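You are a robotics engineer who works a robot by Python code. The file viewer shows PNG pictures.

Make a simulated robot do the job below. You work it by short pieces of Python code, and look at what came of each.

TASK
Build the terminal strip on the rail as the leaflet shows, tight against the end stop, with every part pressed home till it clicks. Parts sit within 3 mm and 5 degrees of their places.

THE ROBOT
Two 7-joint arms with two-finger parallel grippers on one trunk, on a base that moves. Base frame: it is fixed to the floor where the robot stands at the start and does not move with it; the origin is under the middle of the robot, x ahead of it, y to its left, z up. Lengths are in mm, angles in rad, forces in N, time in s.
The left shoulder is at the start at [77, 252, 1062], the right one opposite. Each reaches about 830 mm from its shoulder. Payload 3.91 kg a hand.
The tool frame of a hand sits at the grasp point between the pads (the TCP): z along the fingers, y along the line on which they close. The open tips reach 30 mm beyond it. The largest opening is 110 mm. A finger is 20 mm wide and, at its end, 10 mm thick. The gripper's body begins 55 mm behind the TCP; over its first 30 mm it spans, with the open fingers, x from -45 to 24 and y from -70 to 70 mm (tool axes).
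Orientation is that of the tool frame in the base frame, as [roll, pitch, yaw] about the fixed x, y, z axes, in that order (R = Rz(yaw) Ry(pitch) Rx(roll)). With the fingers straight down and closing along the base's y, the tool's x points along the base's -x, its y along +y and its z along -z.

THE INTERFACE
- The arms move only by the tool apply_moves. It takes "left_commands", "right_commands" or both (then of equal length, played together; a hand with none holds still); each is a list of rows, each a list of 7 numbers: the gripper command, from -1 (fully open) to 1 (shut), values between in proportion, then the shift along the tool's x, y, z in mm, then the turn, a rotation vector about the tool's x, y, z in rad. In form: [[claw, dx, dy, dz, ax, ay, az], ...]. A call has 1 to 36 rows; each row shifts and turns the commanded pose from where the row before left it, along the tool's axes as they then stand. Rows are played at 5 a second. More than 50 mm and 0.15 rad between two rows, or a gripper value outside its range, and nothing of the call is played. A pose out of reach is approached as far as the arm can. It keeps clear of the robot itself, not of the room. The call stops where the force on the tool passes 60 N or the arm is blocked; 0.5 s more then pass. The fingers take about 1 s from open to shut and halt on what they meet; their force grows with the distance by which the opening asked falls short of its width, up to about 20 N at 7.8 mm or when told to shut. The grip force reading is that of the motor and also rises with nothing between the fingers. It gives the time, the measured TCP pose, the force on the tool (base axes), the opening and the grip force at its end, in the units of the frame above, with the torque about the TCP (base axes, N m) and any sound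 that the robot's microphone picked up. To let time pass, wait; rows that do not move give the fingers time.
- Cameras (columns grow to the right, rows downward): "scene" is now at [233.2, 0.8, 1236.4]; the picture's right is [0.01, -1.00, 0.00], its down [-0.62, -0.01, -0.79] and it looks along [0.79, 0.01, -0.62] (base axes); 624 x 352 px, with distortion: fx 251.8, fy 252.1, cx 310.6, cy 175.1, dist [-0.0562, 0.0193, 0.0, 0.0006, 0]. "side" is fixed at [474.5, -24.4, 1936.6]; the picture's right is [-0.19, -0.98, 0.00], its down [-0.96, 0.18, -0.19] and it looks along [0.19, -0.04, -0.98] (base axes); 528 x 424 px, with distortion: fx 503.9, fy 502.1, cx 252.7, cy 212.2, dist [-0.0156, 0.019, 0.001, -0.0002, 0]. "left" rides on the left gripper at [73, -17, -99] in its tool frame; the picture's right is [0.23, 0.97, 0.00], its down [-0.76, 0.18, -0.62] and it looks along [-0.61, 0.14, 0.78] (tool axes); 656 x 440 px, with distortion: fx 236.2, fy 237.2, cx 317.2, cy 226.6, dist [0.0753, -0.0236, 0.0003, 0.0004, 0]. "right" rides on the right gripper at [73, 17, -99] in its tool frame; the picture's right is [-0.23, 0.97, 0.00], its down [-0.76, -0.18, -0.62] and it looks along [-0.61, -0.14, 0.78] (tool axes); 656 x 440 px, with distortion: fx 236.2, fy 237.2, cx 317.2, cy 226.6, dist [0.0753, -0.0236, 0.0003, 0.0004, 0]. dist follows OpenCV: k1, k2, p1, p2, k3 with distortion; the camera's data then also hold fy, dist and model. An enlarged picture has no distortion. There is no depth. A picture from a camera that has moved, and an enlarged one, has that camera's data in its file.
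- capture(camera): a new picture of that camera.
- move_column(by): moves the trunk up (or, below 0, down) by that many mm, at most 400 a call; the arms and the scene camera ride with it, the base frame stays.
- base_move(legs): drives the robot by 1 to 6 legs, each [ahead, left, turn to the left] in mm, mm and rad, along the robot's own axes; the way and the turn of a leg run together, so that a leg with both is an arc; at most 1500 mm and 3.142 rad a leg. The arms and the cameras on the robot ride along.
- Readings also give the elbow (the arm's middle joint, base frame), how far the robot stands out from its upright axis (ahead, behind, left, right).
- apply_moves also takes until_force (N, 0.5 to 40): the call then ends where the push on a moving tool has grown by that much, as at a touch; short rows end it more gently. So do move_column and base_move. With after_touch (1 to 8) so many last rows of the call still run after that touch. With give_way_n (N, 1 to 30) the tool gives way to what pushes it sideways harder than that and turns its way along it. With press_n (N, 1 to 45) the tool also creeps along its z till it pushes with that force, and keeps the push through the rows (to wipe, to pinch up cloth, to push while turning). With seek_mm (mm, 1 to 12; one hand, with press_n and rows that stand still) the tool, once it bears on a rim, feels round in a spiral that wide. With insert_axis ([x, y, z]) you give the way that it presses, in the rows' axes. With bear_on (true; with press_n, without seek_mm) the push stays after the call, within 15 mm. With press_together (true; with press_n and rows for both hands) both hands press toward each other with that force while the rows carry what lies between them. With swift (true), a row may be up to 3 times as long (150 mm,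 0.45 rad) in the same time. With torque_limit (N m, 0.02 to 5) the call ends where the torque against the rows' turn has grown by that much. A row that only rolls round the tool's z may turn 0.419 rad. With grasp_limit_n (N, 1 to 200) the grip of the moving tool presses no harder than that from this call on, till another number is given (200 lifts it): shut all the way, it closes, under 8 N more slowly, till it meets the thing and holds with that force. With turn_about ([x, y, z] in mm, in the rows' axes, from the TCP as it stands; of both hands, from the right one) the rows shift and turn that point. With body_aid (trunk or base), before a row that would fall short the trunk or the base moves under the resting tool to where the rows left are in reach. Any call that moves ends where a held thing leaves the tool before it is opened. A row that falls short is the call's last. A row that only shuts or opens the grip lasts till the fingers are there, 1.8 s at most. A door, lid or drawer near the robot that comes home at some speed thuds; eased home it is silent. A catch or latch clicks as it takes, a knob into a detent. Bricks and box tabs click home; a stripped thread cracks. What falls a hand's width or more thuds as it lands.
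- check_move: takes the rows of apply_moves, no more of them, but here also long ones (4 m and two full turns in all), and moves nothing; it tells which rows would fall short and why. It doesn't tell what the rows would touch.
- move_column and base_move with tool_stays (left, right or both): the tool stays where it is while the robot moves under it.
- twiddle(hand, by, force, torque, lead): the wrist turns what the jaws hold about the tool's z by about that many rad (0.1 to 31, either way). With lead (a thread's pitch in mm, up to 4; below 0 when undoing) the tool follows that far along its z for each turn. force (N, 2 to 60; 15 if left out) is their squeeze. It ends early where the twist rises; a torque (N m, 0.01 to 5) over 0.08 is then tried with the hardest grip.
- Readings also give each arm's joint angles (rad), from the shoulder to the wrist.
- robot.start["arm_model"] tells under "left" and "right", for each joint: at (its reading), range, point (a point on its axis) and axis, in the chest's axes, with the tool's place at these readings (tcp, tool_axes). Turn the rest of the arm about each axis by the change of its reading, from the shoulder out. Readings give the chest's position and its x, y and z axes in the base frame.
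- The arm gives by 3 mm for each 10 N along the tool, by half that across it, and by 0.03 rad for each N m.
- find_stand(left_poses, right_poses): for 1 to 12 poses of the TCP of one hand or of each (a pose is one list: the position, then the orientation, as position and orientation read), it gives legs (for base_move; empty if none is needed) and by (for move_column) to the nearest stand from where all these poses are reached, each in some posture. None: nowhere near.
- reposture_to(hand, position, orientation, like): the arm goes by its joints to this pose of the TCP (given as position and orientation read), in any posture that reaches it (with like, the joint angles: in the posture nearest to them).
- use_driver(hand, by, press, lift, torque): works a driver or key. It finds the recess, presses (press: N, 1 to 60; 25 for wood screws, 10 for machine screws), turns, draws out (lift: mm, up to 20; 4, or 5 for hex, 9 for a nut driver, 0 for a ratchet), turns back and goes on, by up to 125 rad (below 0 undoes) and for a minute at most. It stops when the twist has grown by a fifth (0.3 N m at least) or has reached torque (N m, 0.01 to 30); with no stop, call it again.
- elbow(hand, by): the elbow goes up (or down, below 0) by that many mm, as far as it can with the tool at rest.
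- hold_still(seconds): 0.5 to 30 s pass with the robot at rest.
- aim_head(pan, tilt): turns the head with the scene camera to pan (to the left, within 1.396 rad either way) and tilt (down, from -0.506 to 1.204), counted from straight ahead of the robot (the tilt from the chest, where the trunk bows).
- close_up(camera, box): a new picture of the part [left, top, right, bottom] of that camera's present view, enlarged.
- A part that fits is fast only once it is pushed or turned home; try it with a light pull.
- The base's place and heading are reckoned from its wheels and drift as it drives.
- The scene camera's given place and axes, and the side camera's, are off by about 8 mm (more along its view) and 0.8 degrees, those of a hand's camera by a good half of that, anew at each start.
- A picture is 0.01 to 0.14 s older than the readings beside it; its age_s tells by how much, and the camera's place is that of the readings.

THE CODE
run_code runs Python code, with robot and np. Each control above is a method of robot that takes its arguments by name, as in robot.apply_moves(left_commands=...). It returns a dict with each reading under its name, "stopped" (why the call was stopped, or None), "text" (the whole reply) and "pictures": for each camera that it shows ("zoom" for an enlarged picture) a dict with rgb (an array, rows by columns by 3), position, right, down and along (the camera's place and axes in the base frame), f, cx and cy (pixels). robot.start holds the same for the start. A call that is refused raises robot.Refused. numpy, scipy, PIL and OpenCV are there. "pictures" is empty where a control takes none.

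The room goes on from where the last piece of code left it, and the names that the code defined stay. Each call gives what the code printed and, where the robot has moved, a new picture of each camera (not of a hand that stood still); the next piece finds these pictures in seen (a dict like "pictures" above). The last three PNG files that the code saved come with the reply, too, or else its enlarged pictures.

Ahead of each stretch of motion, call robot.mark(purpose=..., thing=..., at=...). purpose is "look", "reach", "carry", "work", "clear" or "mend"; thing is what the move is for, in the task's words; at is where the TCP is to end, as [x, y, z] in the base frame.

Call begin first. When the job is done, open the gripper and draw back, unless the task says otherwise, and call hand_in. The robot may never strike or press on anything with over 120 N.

Request:
begin()

```text
The code runs in /workdir/runs/start0.
clock: 0.0
left_position: [441.8, 187.1, 1130.7]
left_orientation: [3.142, 0.0, -3.14]
left_ft_force: [-0.5, -0.2, -0.2]
left_moment: [0.02, -0.02, -0.01]
left_opening: 109.8
left_grip_force: 0.0
left_joint angles: [2.531, 0.675, -1.278, 1.777, -1.117, 2.011, -1.888]
left_elbow: [330.3, 438.4, 1179.6]
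right_position: [409.0, -141.3, 1105.4]
right_orientation: [-3.141, 0.0, 3.141]
right_ft_force: [0.0, -0.2, 0.8]
right_moment: [-0.02, -0.01, 0.02]
right_opening: 109.8
right_grip_force: 0.1
right_joint angles: [2.405, 0.576, -1.147, 1.908, -1.129, 2.011, -1.66]
right_elbow: [355.1, -411.1, 1151.8]
trunk travel left (down, up): [-325.0, 189.0]
robot x, y, heading: [-0.1, -0.6, 0.003]
stands out: [488.0, 311.0, 511.0, 483.0]
chest position: [59.7, 0.0, 1073.4]
chest axes: [[0.8457, 0.0, -0.5337], [0.0, 1.0, 0.0], [0.5337, 0.0, 0.8457]]
head pan, tilt: [0.009, 0.667]
at 0 s; pictures: scene, right, left, side
```

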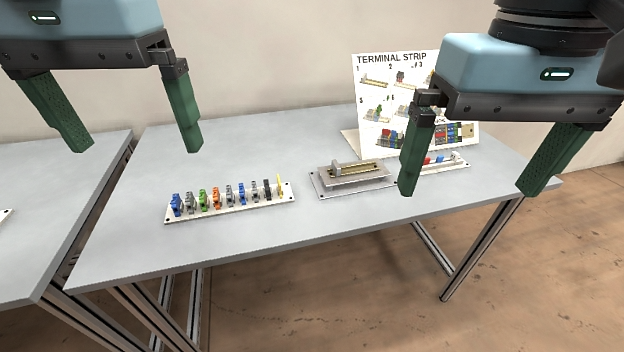

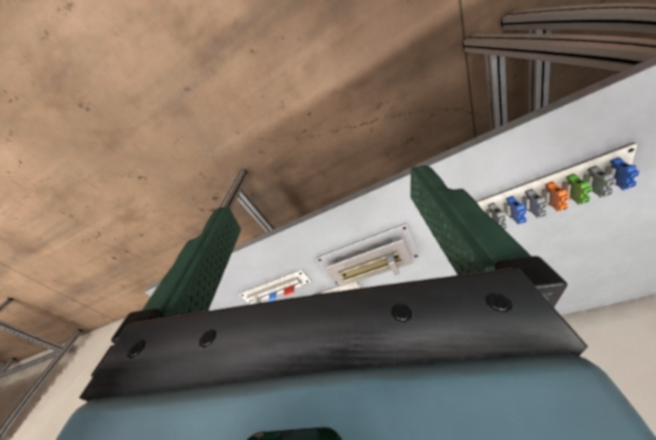

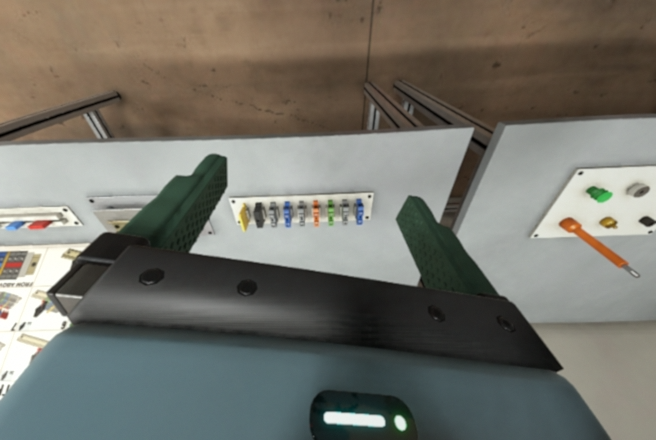

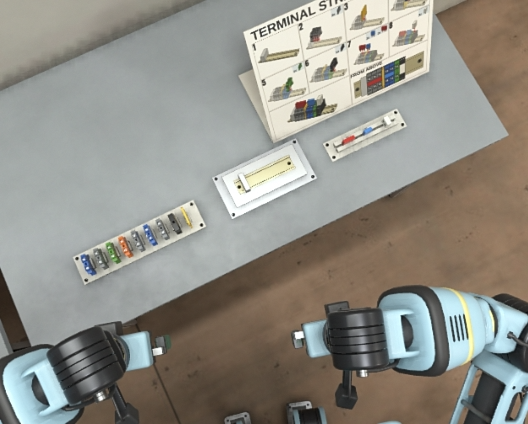

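```python
from PIL import Image
import cv2, os
print(robot.start.keys())
def save(p,name,scale=1):
    im=Image.fromarray(p['rgb'] if isinstance(p,dict) else p)
    if scale!=1: im=im.resize((int(im.width*scale),int(im.height*scale)),Image.LANCZOS)
    im.save(name)
def cu(cam,box,name):
    r=robot.close_up(camera=cam,box=box)
    p=r['pictures']['zoom']
    save(p,name)
    return p
z1=cu('side',[235,0,445,145],'leaf_side.png')
print(z1['rgb'].shape,{k:v for k,v in z1.items() if k!='rgb'})
z2=cu('scene',[340,40,490,165],'leaf_scene.png')
print(z2['rgb'].shape)
```

```text
dict_keys(['stopped', 'text', 'clock', 'left_position', 'left_orientation', 'left_ft_force', 'left_moment', 'left_opening', 'left_grip_force', 'left_joint angles', 'left_elbow', 'right_position', 'right_orientation', 'right_ft_force', 'right_moment', 'right_opening', 'right_grip_force', 'right_joint angles', 'right_elbow', 'trunk travel left (down, up)', 'robot x, y, heading', 'stands out', 'chest position', 'chest axes', 'head pan, tilt', 'pictures', 'arm_model'])
(425, 528, 3) {'position': array([ 474.5,  -24.4, 1936.6]), 'right': array([-0.1883, -0.9821,  0.    ]), 'down': array([-0.9635,  0.1848, -0.1939]), 'along': array([ 0.1905, -0.0365, -0.981 ]), 'f': 1262.1, 'cx': 44.3, 'cy': 560.2, 'age_s': 0.013}
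(350, 624, 3)
at 0 s; pictures: leaf_side.png, leaf_scene.png
```

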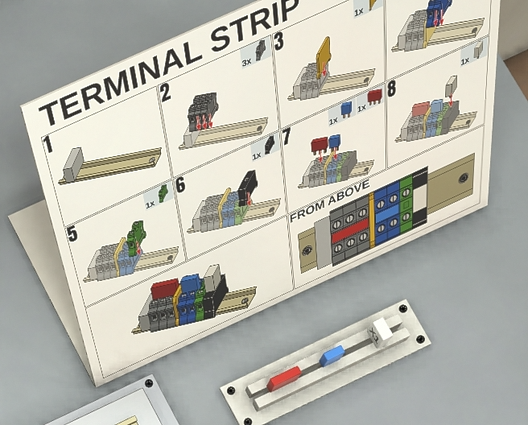

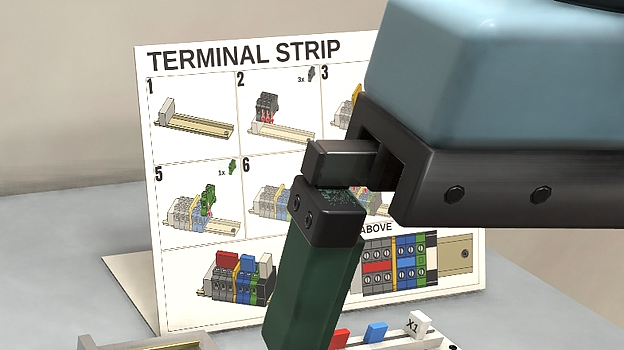

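```python
def cu(cam,box,name,scale=2):
    r=robot.close_up(camera=cam,box=box)
    p=r['pictures']['zoom']
    save(p,name,scale)
    return p
a=cu('side',[345,45,435,110],'a.png')
b=cu('side',[340,0,435,65],'b.png')
c=cu('side',[265,60,355,130],'c.png')
```

```text
at 0 s; pictures: a.png, b.png, c.png
```

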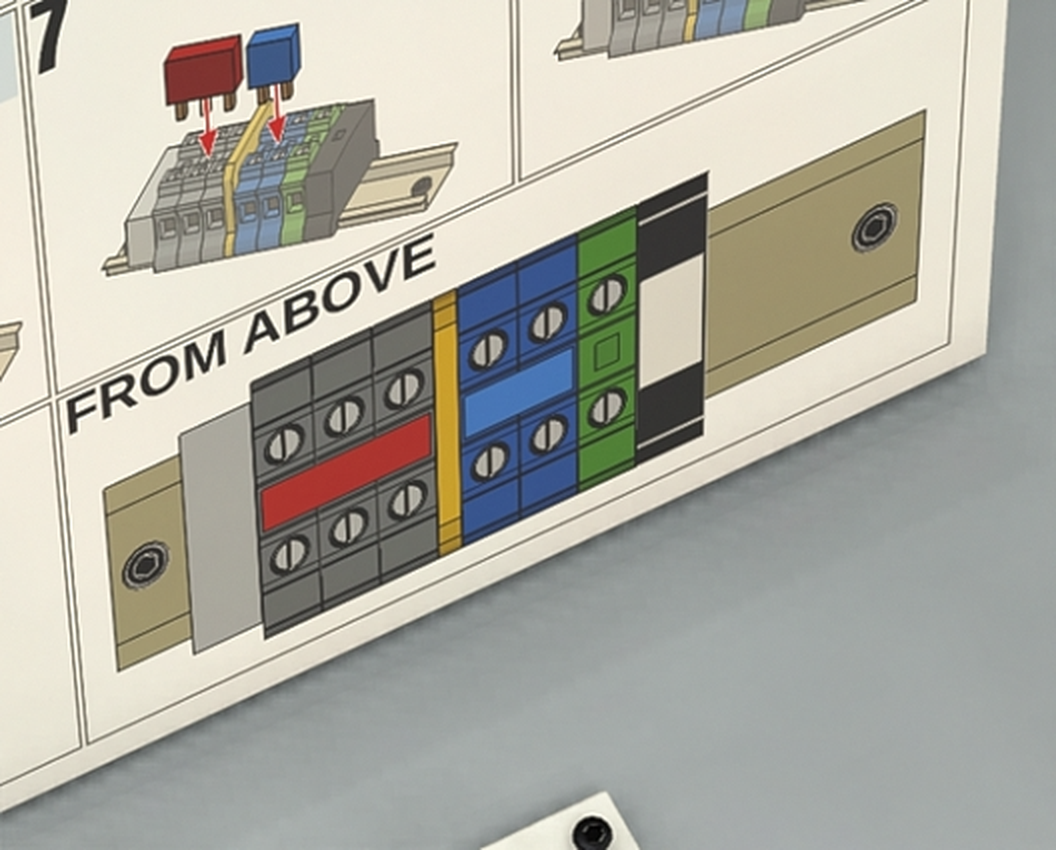

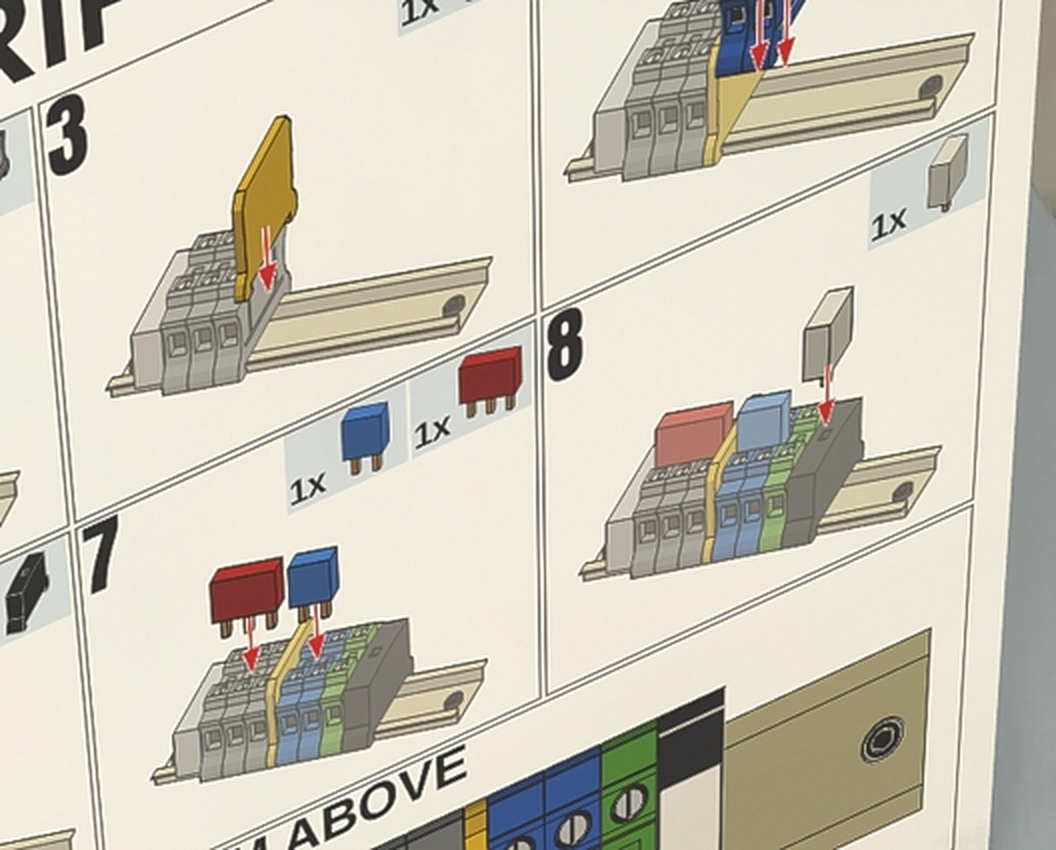

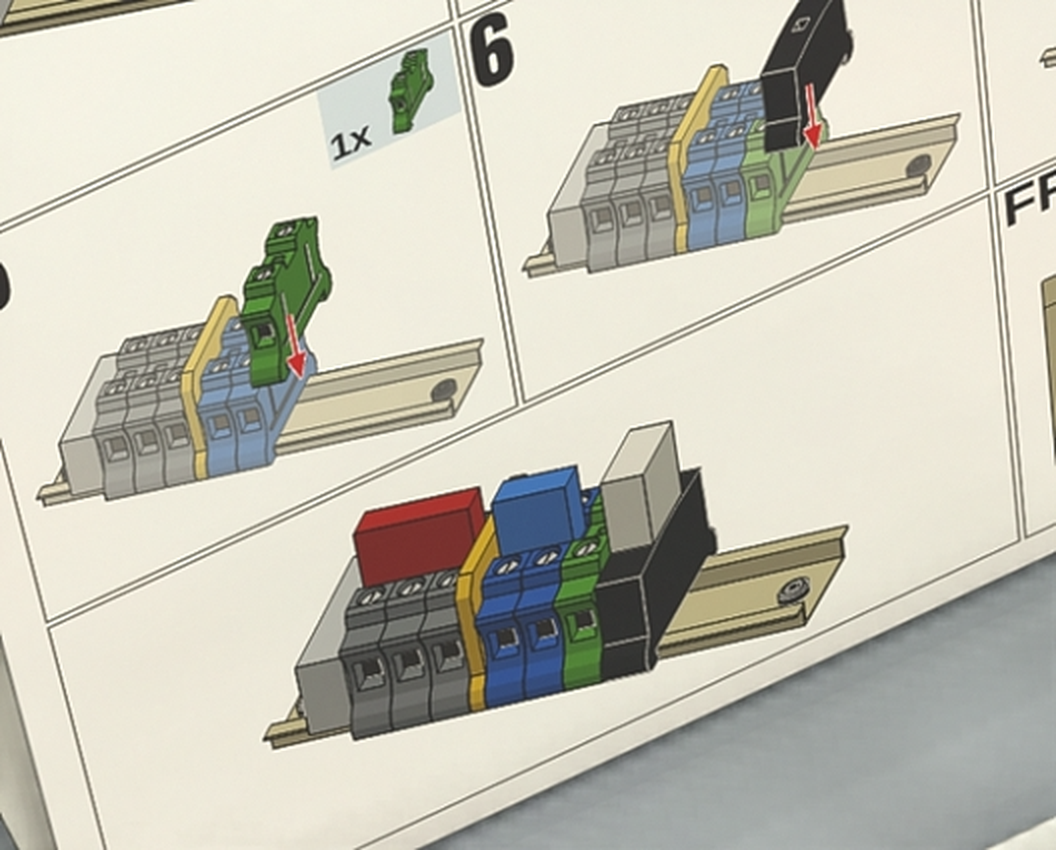

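```python
zs1=cu('side',[65,185,215,295],'a.png')
zs2=cu('side',[205,130,325,225],'b.png')
zs3=cu('side',[318,95,412,170],'c.png')
```

```text
at 0 s; pictures: a.png, b.png, c.png
```

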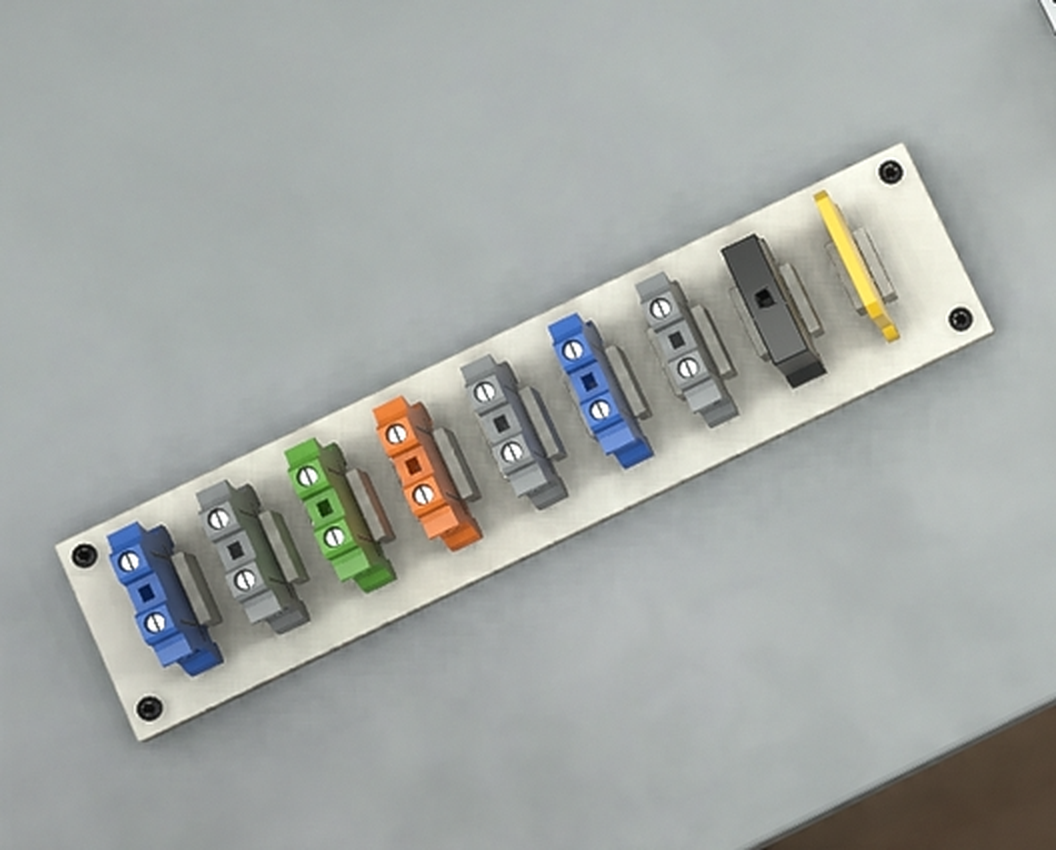

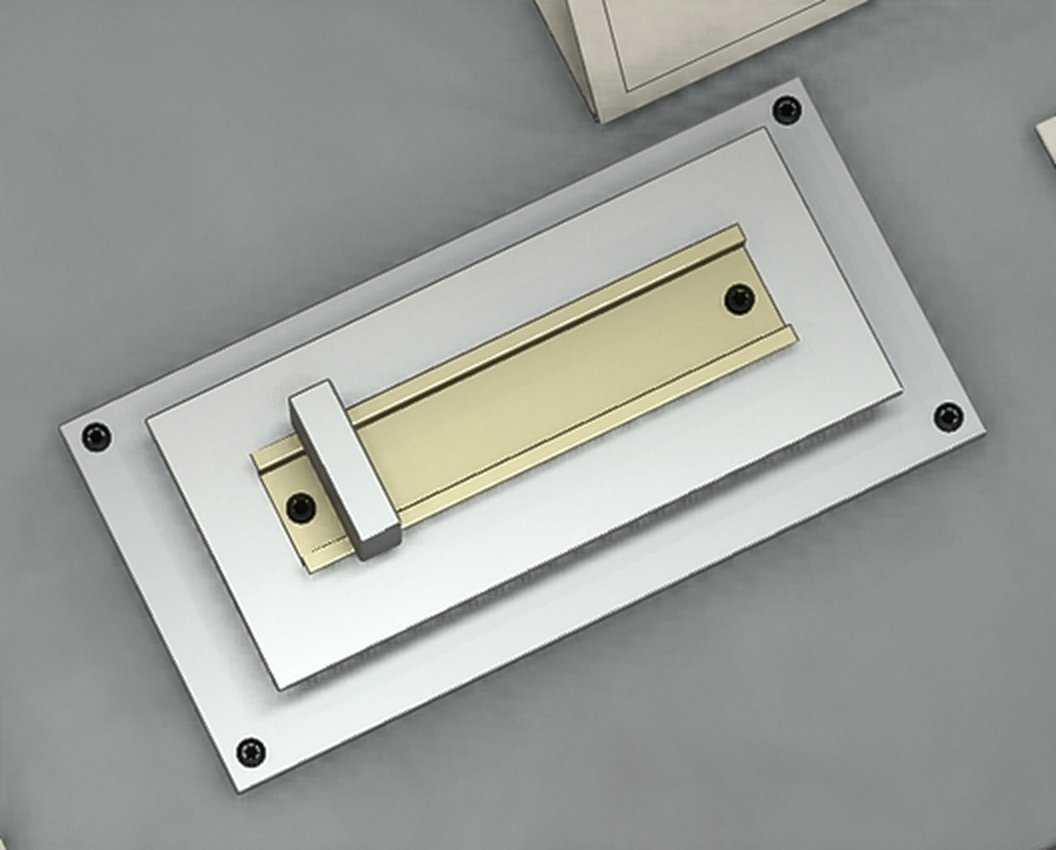

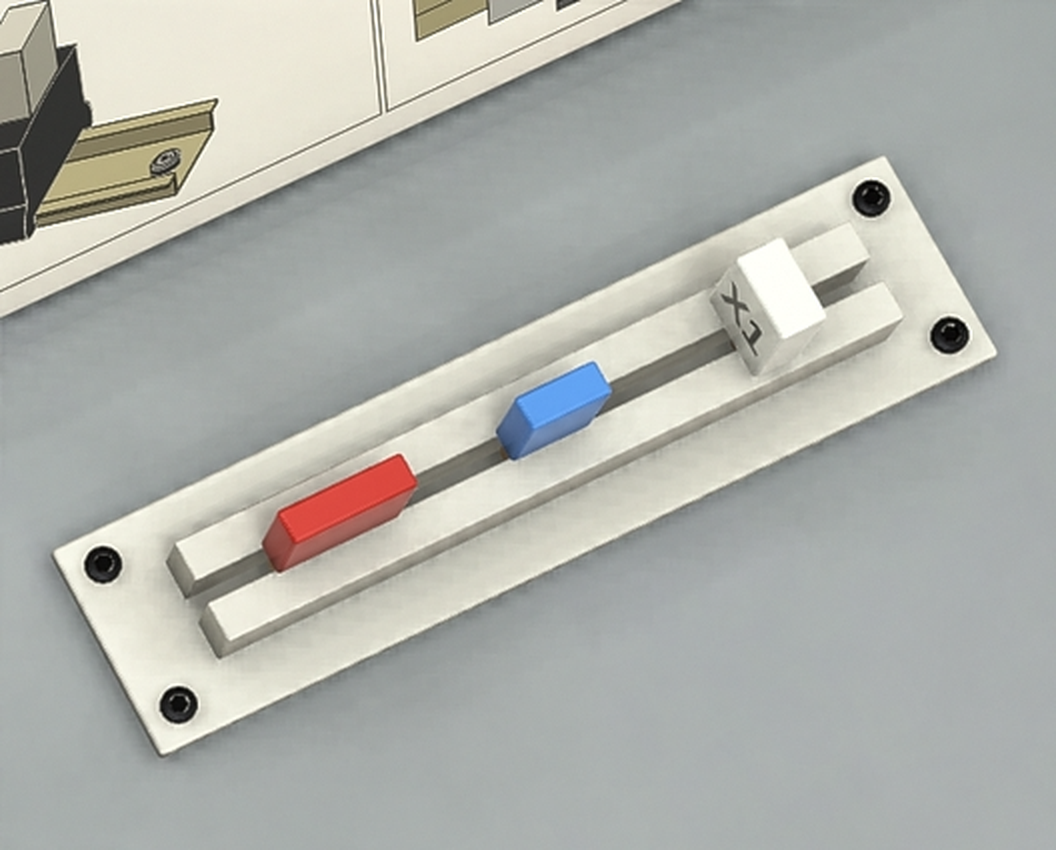

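```python
zc1=cu('scene',[158,160,302,232],'a.png')
zc2=cu('scene',[300,145,404,205],'b.png')
zc3=cu('scene',[400,135,490,185],'c.png')
```

```text
at 0 s; pictures: a.png, b.png, c.png
```

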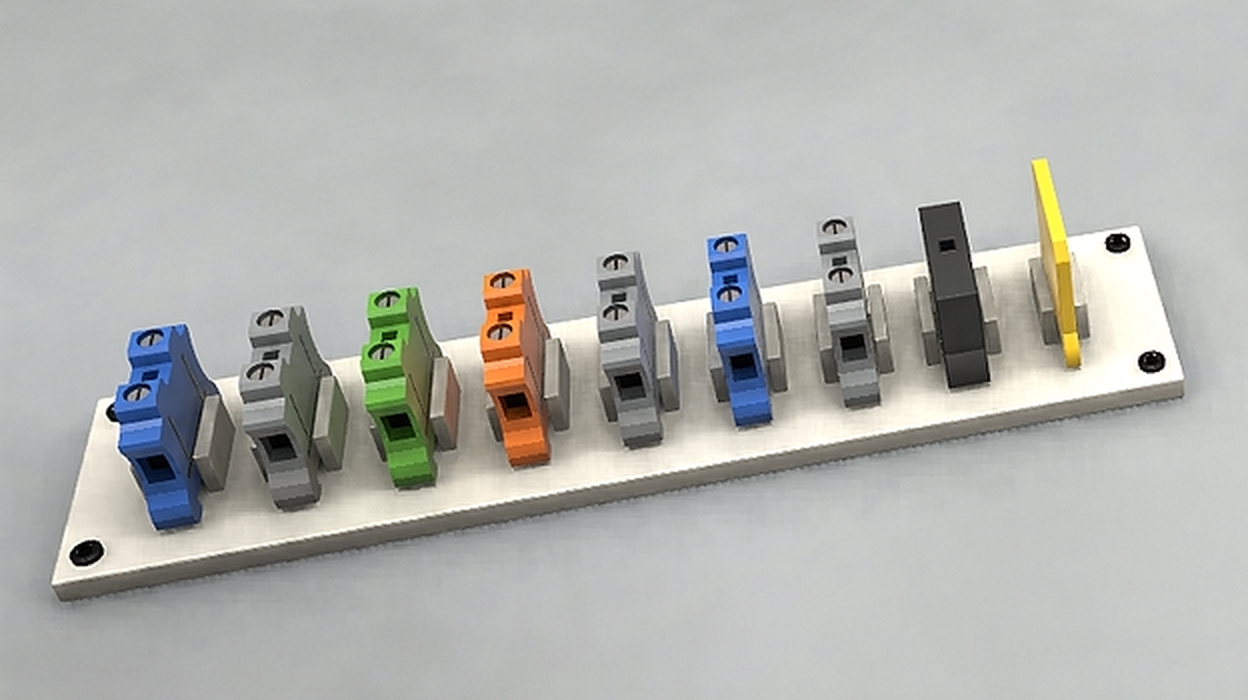

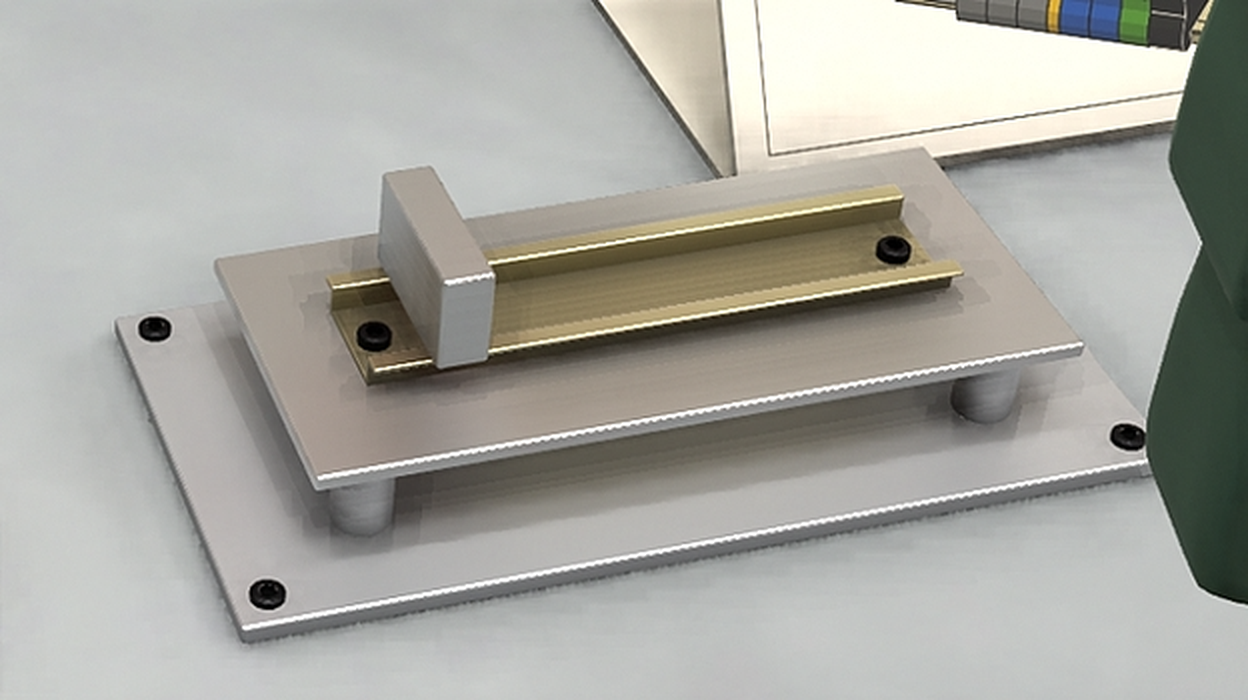

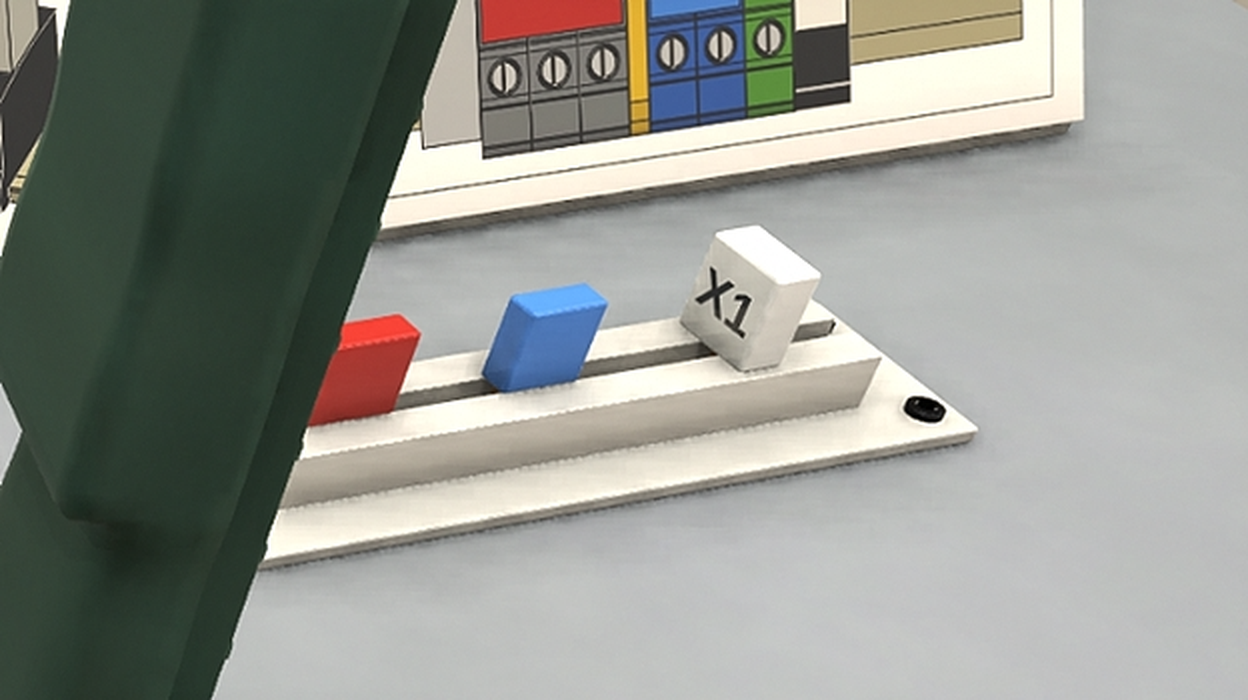

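```python
a=cu('scene',[352,58,420,100],'a.png')
zl1=cu('left',[222,170,382,250],'b.png')
zr1=cu('right',[310,215,425,295],'c.png')
for k in ['scene','side','left','right']:
    print(k,{kk:v for kk,v in robot.start['pictures'][k].items() if kk!='rgb'})
print(robot.start['arm_model'])
```

```text
scene {'position': array([2.3320e+02, 8.0000e-01, 1.2364e+03]), 'right': array([ 0.0085, -1.    ,  0.    ]), 'down': array([-0.6182, -0.0052, -0.786 ]), 'along': array([ 0.786 ,  0.0067, -0.6182]), 'f': 251.8, 'cx': 310.6, 'cy': 175.1, 'fy': 252.1, 'dist': array([-0.0562,  0.0193,  0.    ,  0.0006,  0.    ]), 'model': 'radial', 'age_s': 0.016}
side {'position': array([ 474.5,  -24.4, 1936.6]), 'right': array([-0.1883, -0.9821,  0.    ]), 'down': array([-0.9635,  0.1848, -0.1939]), 'along': array([ 0.1905, -0.0365, -0.981 ]), 'f': 503.9, 'cx': 252.7, 'cy': 212.2, 'fy': 502.1, 'dist': array([-0.0156,  0.019 ,  0.001 , -0.0002,  0.    ]), 'model': 'radial', 'age_s': 0.013}
left {'position': array([ 366.2,  168.3, 1228.1]), 'right': array([-2.283e-01,  9.736e-01, -5.000e-04]), 'down': array([0.7615, 0.1789, 0.6229]), 'along': array([ 0.6065,  0.1419, -0.7823]), 'f': 236.2, 'cx': 317.2, 'cy': 226.6, 'fy': 237.2, 'dist': array([ 0.0753, -0.0236,  0.0003,  0.0004,  0.    ]), 'model': 'radial', 'age_s': 0.045}
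right {'position': array([ 336.1, -122.7, 1202.7]), 'right': array([ 2.281e-01,  9.736e-01, -8.000e-04]), 'down': array([ 0.7613, -0.1778,  0.6235]), 'along': array([ 0.6069, -0.1429, -0.7818]), 'f': 236.2, 'cx': 317.2, 'cy': 226.6, 'fy': 237.2, 'dist': array([ 0.0753, -0.0236,  0.0003,  0.0004,  0.    ]), 'model': 'radial', 'age_s': 0.043}
{'left': {'at': [2.53108, 0.67492, -1.27776, 1.77587, -1.11631, 2.00992, -1.88932], 'range': [[-1.15192, 2.96706], [-0.40143, 2.56563], [-2.56563, 2.56563], [0.03491, 2.51327], [-2.86234, 2.86234], [-2.00713, 2.00713], [-3.00197, 3.00197]], 'point': [[20.0, 182.0, 0.0], [20.0, 252.0, 0.0], [64.7, 314.4, 63.9], [172.2, 437.5, 232.5], [187.2, 366.9, 305.6], [189.9, 187.4, 412.6], [219.3, 187.4, 366.0]], 'axis': [[0.0, -1.0, 0.0], [-0.8193, 0.0, 0.5733], [-0.4476, -0.6249, -0.6396], [0.8879, -0.2255, -0.401], [-0.0129, 0.859, -0.5118], [0.803, 0.3139, 0.5066], [-0.5338, 0.0008, 0.8456]], 'slides': [False, False, False, False, False, False, False], 'tcp': [291.3, 187.3, 251.9], 'tool_axes': [[-0.8456, -0.0008, -0.5338], [-0.0002, 1.0, -0.0011], [0.5338, -0.0008, -0.8456]]}, 'right': {'at': [2.40454, 0.57596, -1.1472, 1.90712, -1.12975, 2.00992, -1.66051], 'range': [[-1.15192, 2.96706], [-0.40143, 2.56563], [-2.56563, 2.56563], [0.03491, 2.51327], [-2.86234, 2.86234], [-2.00713, 2.00713], [-3.00197, 3.00197]], 'point': [[20.0, -182.0, 0.0], [20.0, -252.0, 0.0], [76.3, -306.4, 62.0], [208.5, -410.3, 226.0], [209.2, -329.6, 289.6], [176.1, -141.2, 373.7], [205.4, -141.2, 327.2]], 'axis': [[0.0, -1.0, 0.0], [0.7405, 0.0, -0.6721], [0.5637, -0.5446, 0.621], [-0.8255, -0.3447, 0.447], [-0.1583, 0.9015, 0.4029], [-0.8423, 0.0896, -0.5315], [0.5337, 0.0, -0.8457]], 'slides': [False, False, False, False, False, False, False], 'tcp': [277.5, -141.2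, 213.0], 'tool_axes': [[-0.8457, 0.0001, -0.5337], [0.0001, 1.0, 0.0], [0.5337, 0.0, -0.8457]]}}
at 0 s; pictures: a.png, b.png, c.png
```

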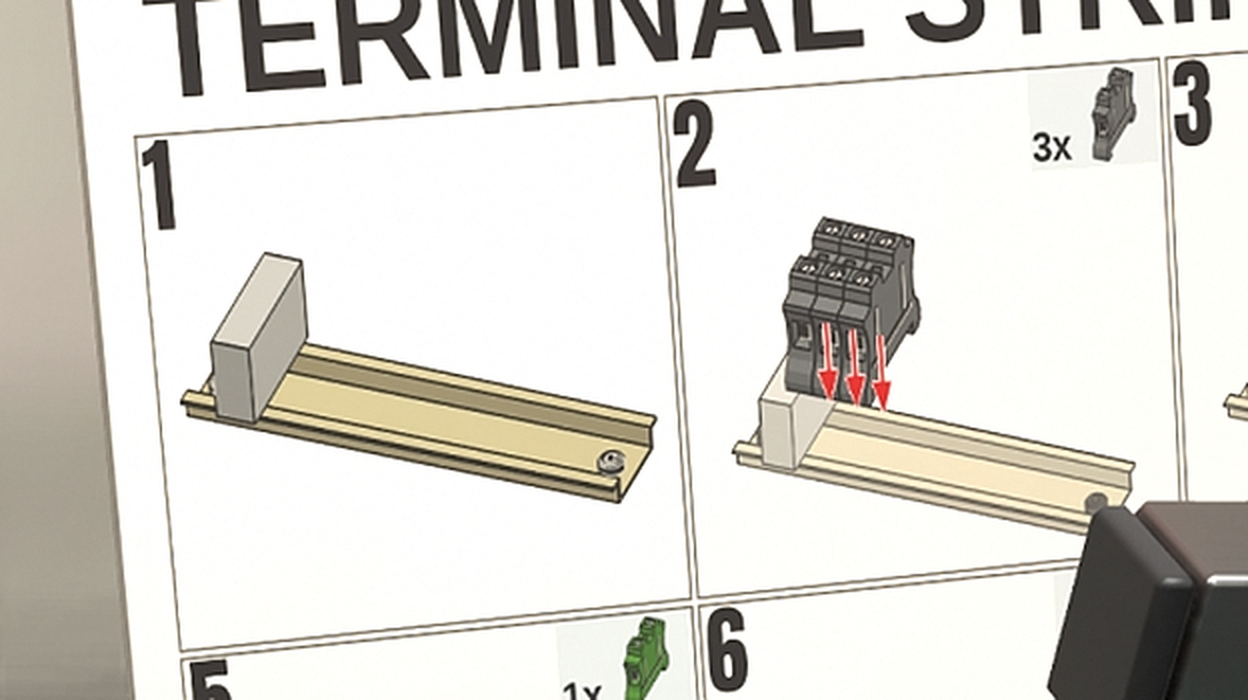

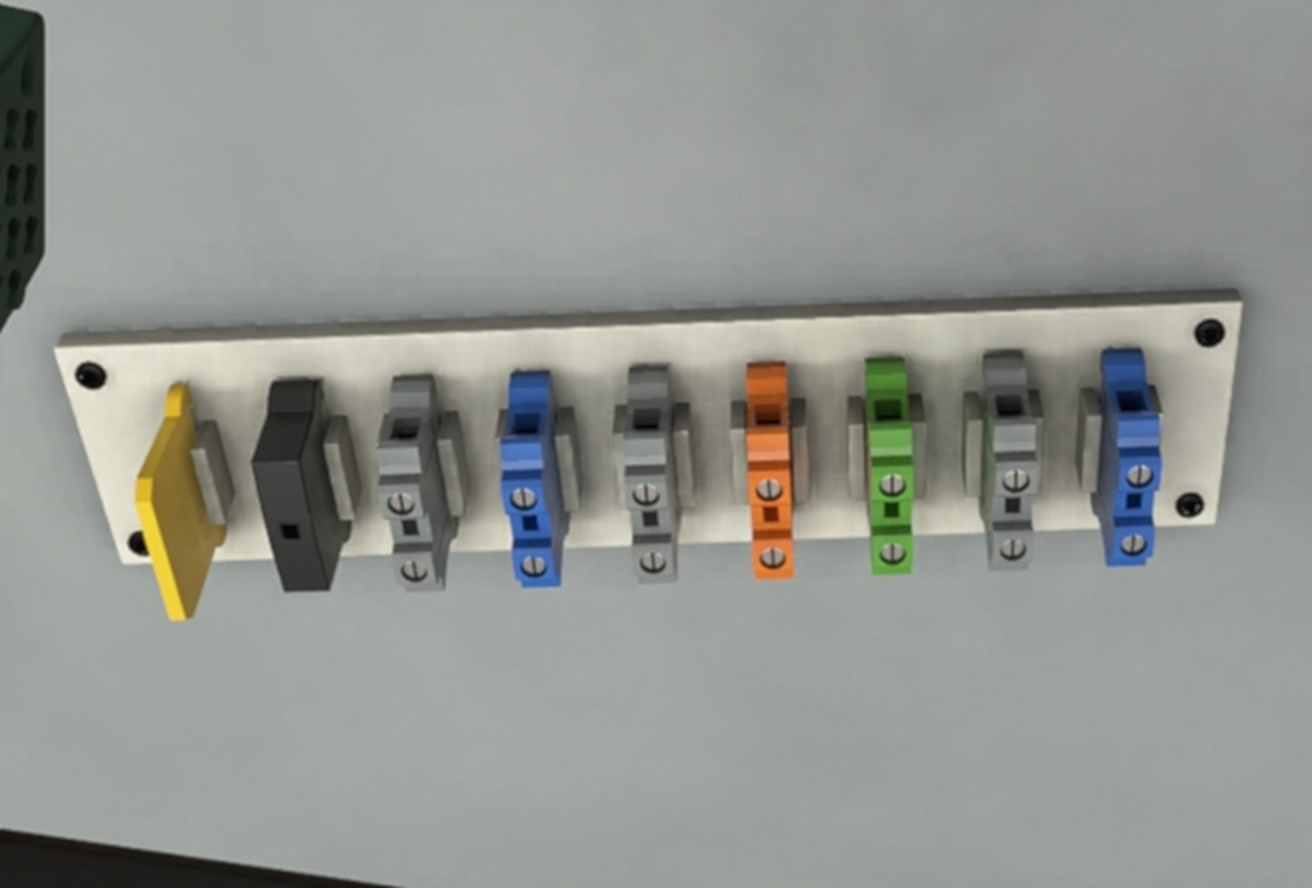

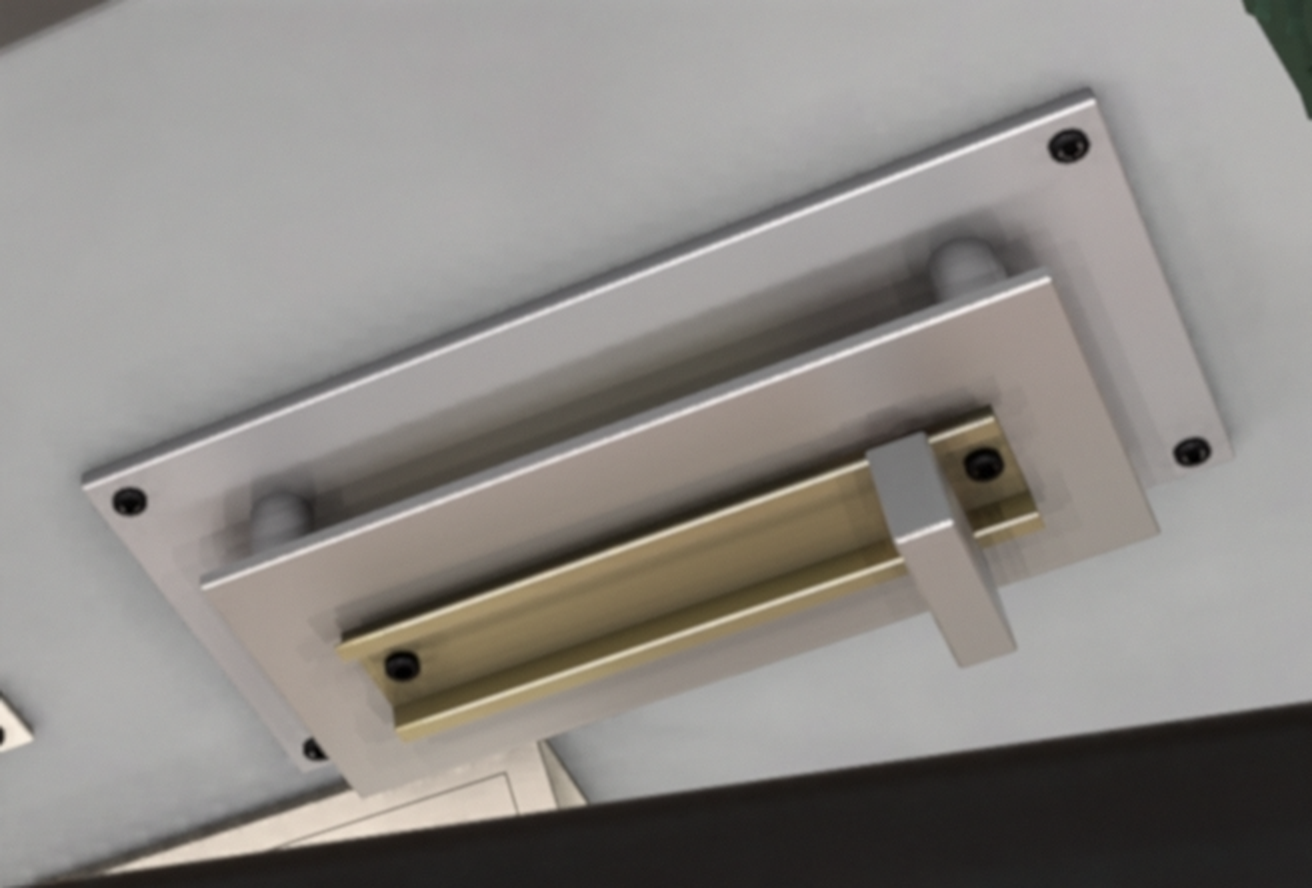

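```python
from scipy.spatial.transform import Rotation as Rot
from scipy.optimize import least_squares
np.set_printoptions(precision=2,suppress=True,linewidth=160)
def camR(p):
    M=np.array([p['right'],p['down'],p['along']]).T
    U,_,Vt=np.linalg.svd(M); return U@Vt
def ray(p,uv,s=2):
    u=(uv[0]+0.5)/s-0.5; v=(uv[1]+0.5)/s-0.5
    if 'dist' in p and p.get('dist') is not None:
        K=np.array([[p['f'],0,p['cx']],[0,p.get('fy',p['f']),p['cy']],[0,0,1]])
        x,y=cv2.undistortPoints(np.array([[[u,v]]],float),K,np.array(p['dist']))[0,0]
    else:
        x=(u-p['cx'])/p['f']; y=(v-p['cy'])/p['f']
    d=np.array([x,y,1.]); return d/np.linalg.norm(d)
obs=[]
def add(cam,p,d):
    for k,uv in d.items(): obs.append((cam,p,k,ray(p,uv)))
bl=['b1','g1','gr','or','g2','b2','g3']
def blk(l): 
    d={}
    for n,(f,ne) in zip(bl,l): d[n+'f']=f; d[n+'n']=ne
    return d
add('side',zs1,dict(RFL=(84,555),RNL=(149,708),RFR=(890,172),RNR=(960,319),kh=(765,297),kFL=(722,248),kFR=(755,235),yF=(820,195),**blk([((128,562),(155,623)),((218,519),(245,580)),((307,476),(334,537)),((396,434),(423,495)),((484,391),(512,453)),((572,349),(600,410)),((660,307),(688,368))])))
add('scene',zc1,dict(RNL=(87,552),RFR=(1117,242),RNR=(1151,361),kh=(947,245),kFL=(919,207),kFR=(960,202),yF=(1039,160),**blk([((148,340),(136,393)),((269,320),(260,372)),((386,301),(381,352)),((502,282),(498,333)),((615,263),(615,313)),((726,245),(729,294)),((834,227),(840,275))])))
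add('left',zl1,dict(RNR=(91,376),RNL=(1209,332),RFL=(1189,505),kh=(290,531),kFL=(330,589),kFR=(284,591),yF=(179,619),**blk([((1133,544),(1139,475)),((1013,548),(1015,480)),((892,553),(892,485)),((772,557),(769,489)),((652,561),(646,493)),((533,566),(523,498)),((414,570),(400,502))])))
add('side',zs2,dict(BFL=(96,437),BNL=(251,752),BFR=(787,109),BNR=(948,416),sL=(300,508),sR=(739,299),PFL=(146,420),PNL=(279,690),PFR=(765,127),PNR=(903,391),EFL=(289,398),EFR=(329,380),ENR=(400,524),ENL=(360,543),rFL=(250,455),rNL=(311,573),rFR=(738,224),rNR=(798,339)))
add('scene',zc2,dict(BFL=(155,327),BNL=(267,593),BNR=(1128,436),sL=(374,334),sR=(893,248),PFL=(215,260),PNL=(317,479),PFR=(924,148),PNR=(1083,345),EFL=(384,173),EFR=(431,166),ENR=(494,274),ENL=(444,282),rFL=(327,277),rNL=(373,371),rFR=(897,185),rNR=(963,270)))
add('right',zr1,dict(BNL=(1069,146),BFL=(1192,452),BNR=(129,502),sL=(984,465),sR=(402,666),PNL=(1050,279),PFL=(1160,532),PNR=(202,587),ENL=(952,521),ENR=(897,542),EFL=(1017,650),EFR=(961,667),rNL=(992,415),rFL=(1044,526),rNR=(338,650),rFR=(402,740)))
add('side',zs3,dict(JNR=(949,334),JFR=(871,198),JFL=(103,565),JNL=(178,705),tFL=(737,260),tFR=(781,238),tNR=(825,316),tNL=(782,338),jbFL=(514,400),jbFR=(595,362),jbNR=(611,390),jbNL=(531,429),jrFL=(279,513),jrFR=(401,454),jrNR=(417,483),jrNL=(295,542)))
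add('scene',zc3,dict(JNR=(924,407),tFL=(716,232),tFR=(758,226),tNR=(821,274),tNL=(778,281),jbFL=(513,294),jbFR=(587,283),jbNR=(607,304),jbNL=(532,316),jrFR=(402,314),jrNR=(421,335)))
zr2=cu('right',[235,262,318,312],'a.png')
zl2=cu('left',[0,195,90,245],'b.png')
zr3=cu('right',[478,135,645,235],'c.png')
def tri(rs):
    A=np.zeros((3,3));b=np.zeros(3)
    for o,d in rs:
        M=np.eye(3)-np.outer(d,d);A+=M;b+=M@o
    return np.linalg.solve(A,b)
names=sorted({o[2] for o in obs})
for n in names:
    rs=[(o[1]['position'],camR(o[1])@o[3]) for o in obs if o[2]==n]
    if len(rs)>1:
        P=tri(rs); print(n,P,[round(float(np.linalg.norm(np.cross(P-o,d))),1) for o,d in rs])
```

```text
BFL [784.96   4.85 807.92] [3.4, 3.3, 6.5]
BNL [694.39 -19.76 806.34] [3.6, 3.0, 6.4]
BNR [ 750.16 -218.24  804.88] [1.7, 3.8, 5.2]
EFL [770.79 -45.91 863.18] [3.0, 3.4, 6.2]
EFR [773.6  -56.64 863.12] [2.9, 3.4, 6.1]
ENL [730.91 -56.63 862.75] [2.8, 3.2, 5.8]
ENR [733.73 -67.26 863.1 ] [2.9, 3.4, 6.0]
JNR [ 834.86 -456.9   808.28] [2.0, 2.0]
PFL [780.56  -9.06 831.45] [3.4, 3.2, 6.4]
PFR [ 829.7  -185.47  832.3 ] [1.2, 1.2]
PNL [704.39 -29.94 830.53] [3.3, 2.9, 6.0]
PNR [ 752.86 -203.66  829.58] [1.9, 3.8, 5.4]
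RFL [670.89 359.45 764.17] [3.7, 3.7]
RFR [738.43  68.18 810.08] [0.3, 0.3]
RNL [607.52 332.29 801.07] [6.1, 7.5, 12.3]
RNR [685.38  54.91 799.69] [2.9, 7.3, 9.7]
b1f [650.08 321.77 838.13] [5.3, 7.6, 11.3]
b1n [629.36 315.76 838.5 ] [5.5, 7.6, 11.5]
b2f [692.22 175.17 836.82] [3.2, 7.9, 10.1]
b2n [671.18 169.45 836.97] [3.4, 7.8, 10.2]
g1f [658.59 292.61 837.62] [4.9, 7.8, 11.2]
g1n [637.82 286.61 838.1 ] [5.1, 7.7, 11.2]
g2f [683.91 204.61 836.85] [3.6, 8.0, 10.5]
g2n [662.65 198.86 837.25] [3.8, 7.8, 10.5]
g3f [700.34 145.67 836.98] [2.9, 7.9, 10.0]
g3n [679.18 139.9  837.27] [3.1, 7.7, 10.0]
grf [667.15 263.43 837.22] [4.5, 7.8, 10.8]
grn [646.4  257.6  837.48] [4.6, 7.7, 10.9]
jbFL [ 826.88 -353.07  842.68] [2.1, 2.1]
jbFR [ 831.99 -371.19  842.13] [1.9, 1.9]
jbNL [ 820.67 -355.29  841.26] [1.9, 1.9]
jbNR [ 825.91 -373.36  840.86] [1.8, 1.8]
jrFR [ 820.32 -327.8   841.82] [1.9, 1.9]
jrNR [ 813.96 -329.8   840.84] [1.8, 1.8]
kFL [716.87 124.37 830.9 ] [2.8, 8.0, 10.0]
kFR [719.15 112.81 831.51] [2.4, 7.7, 9.5]
kh [698.26 113.08 832.44] [2.8, 7.7, 9.7]
orf [675.4  233.98 837.08] [4.0, 7.9, 10.6]
orn [654.52 228.41 837.21] [4.3, 7.7, 10.6]
rFL [764.55 -33.96 838.72] [3.0, 3.4, 6.2]
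rFR [ 802.23 -169.85  838.27] [1.9, 4.1, 5.7]
rNL [731.35 -43.14 837.88] [3.4, 2.9, 6.2]
rNR [ 769.12 -178.45  838.34] [2.1, 3.9, 5.7]
sL [749.65 -44.07 833.83] [3.0, 3.4, 6.2]
sR [ 783.88 -166.44  833.25] [2.1, 3.8, 5.6]
tFL [ 846.8  -403.77  845.64] [1.9, 1.9]
tFR [ 849.75 -414.01  845.37] [2.0, 2.0]
tNL [ 828.81 -409.07  844.99] [1.9, 1.9]
tNR [ 831.62 -419.09  845.02] [2.2, 2.2]
yF [725.4   88.89 842.64] [2.3, 7.6, 9.5]
at 0 s; pictures: a.png, b.png, c.png
```

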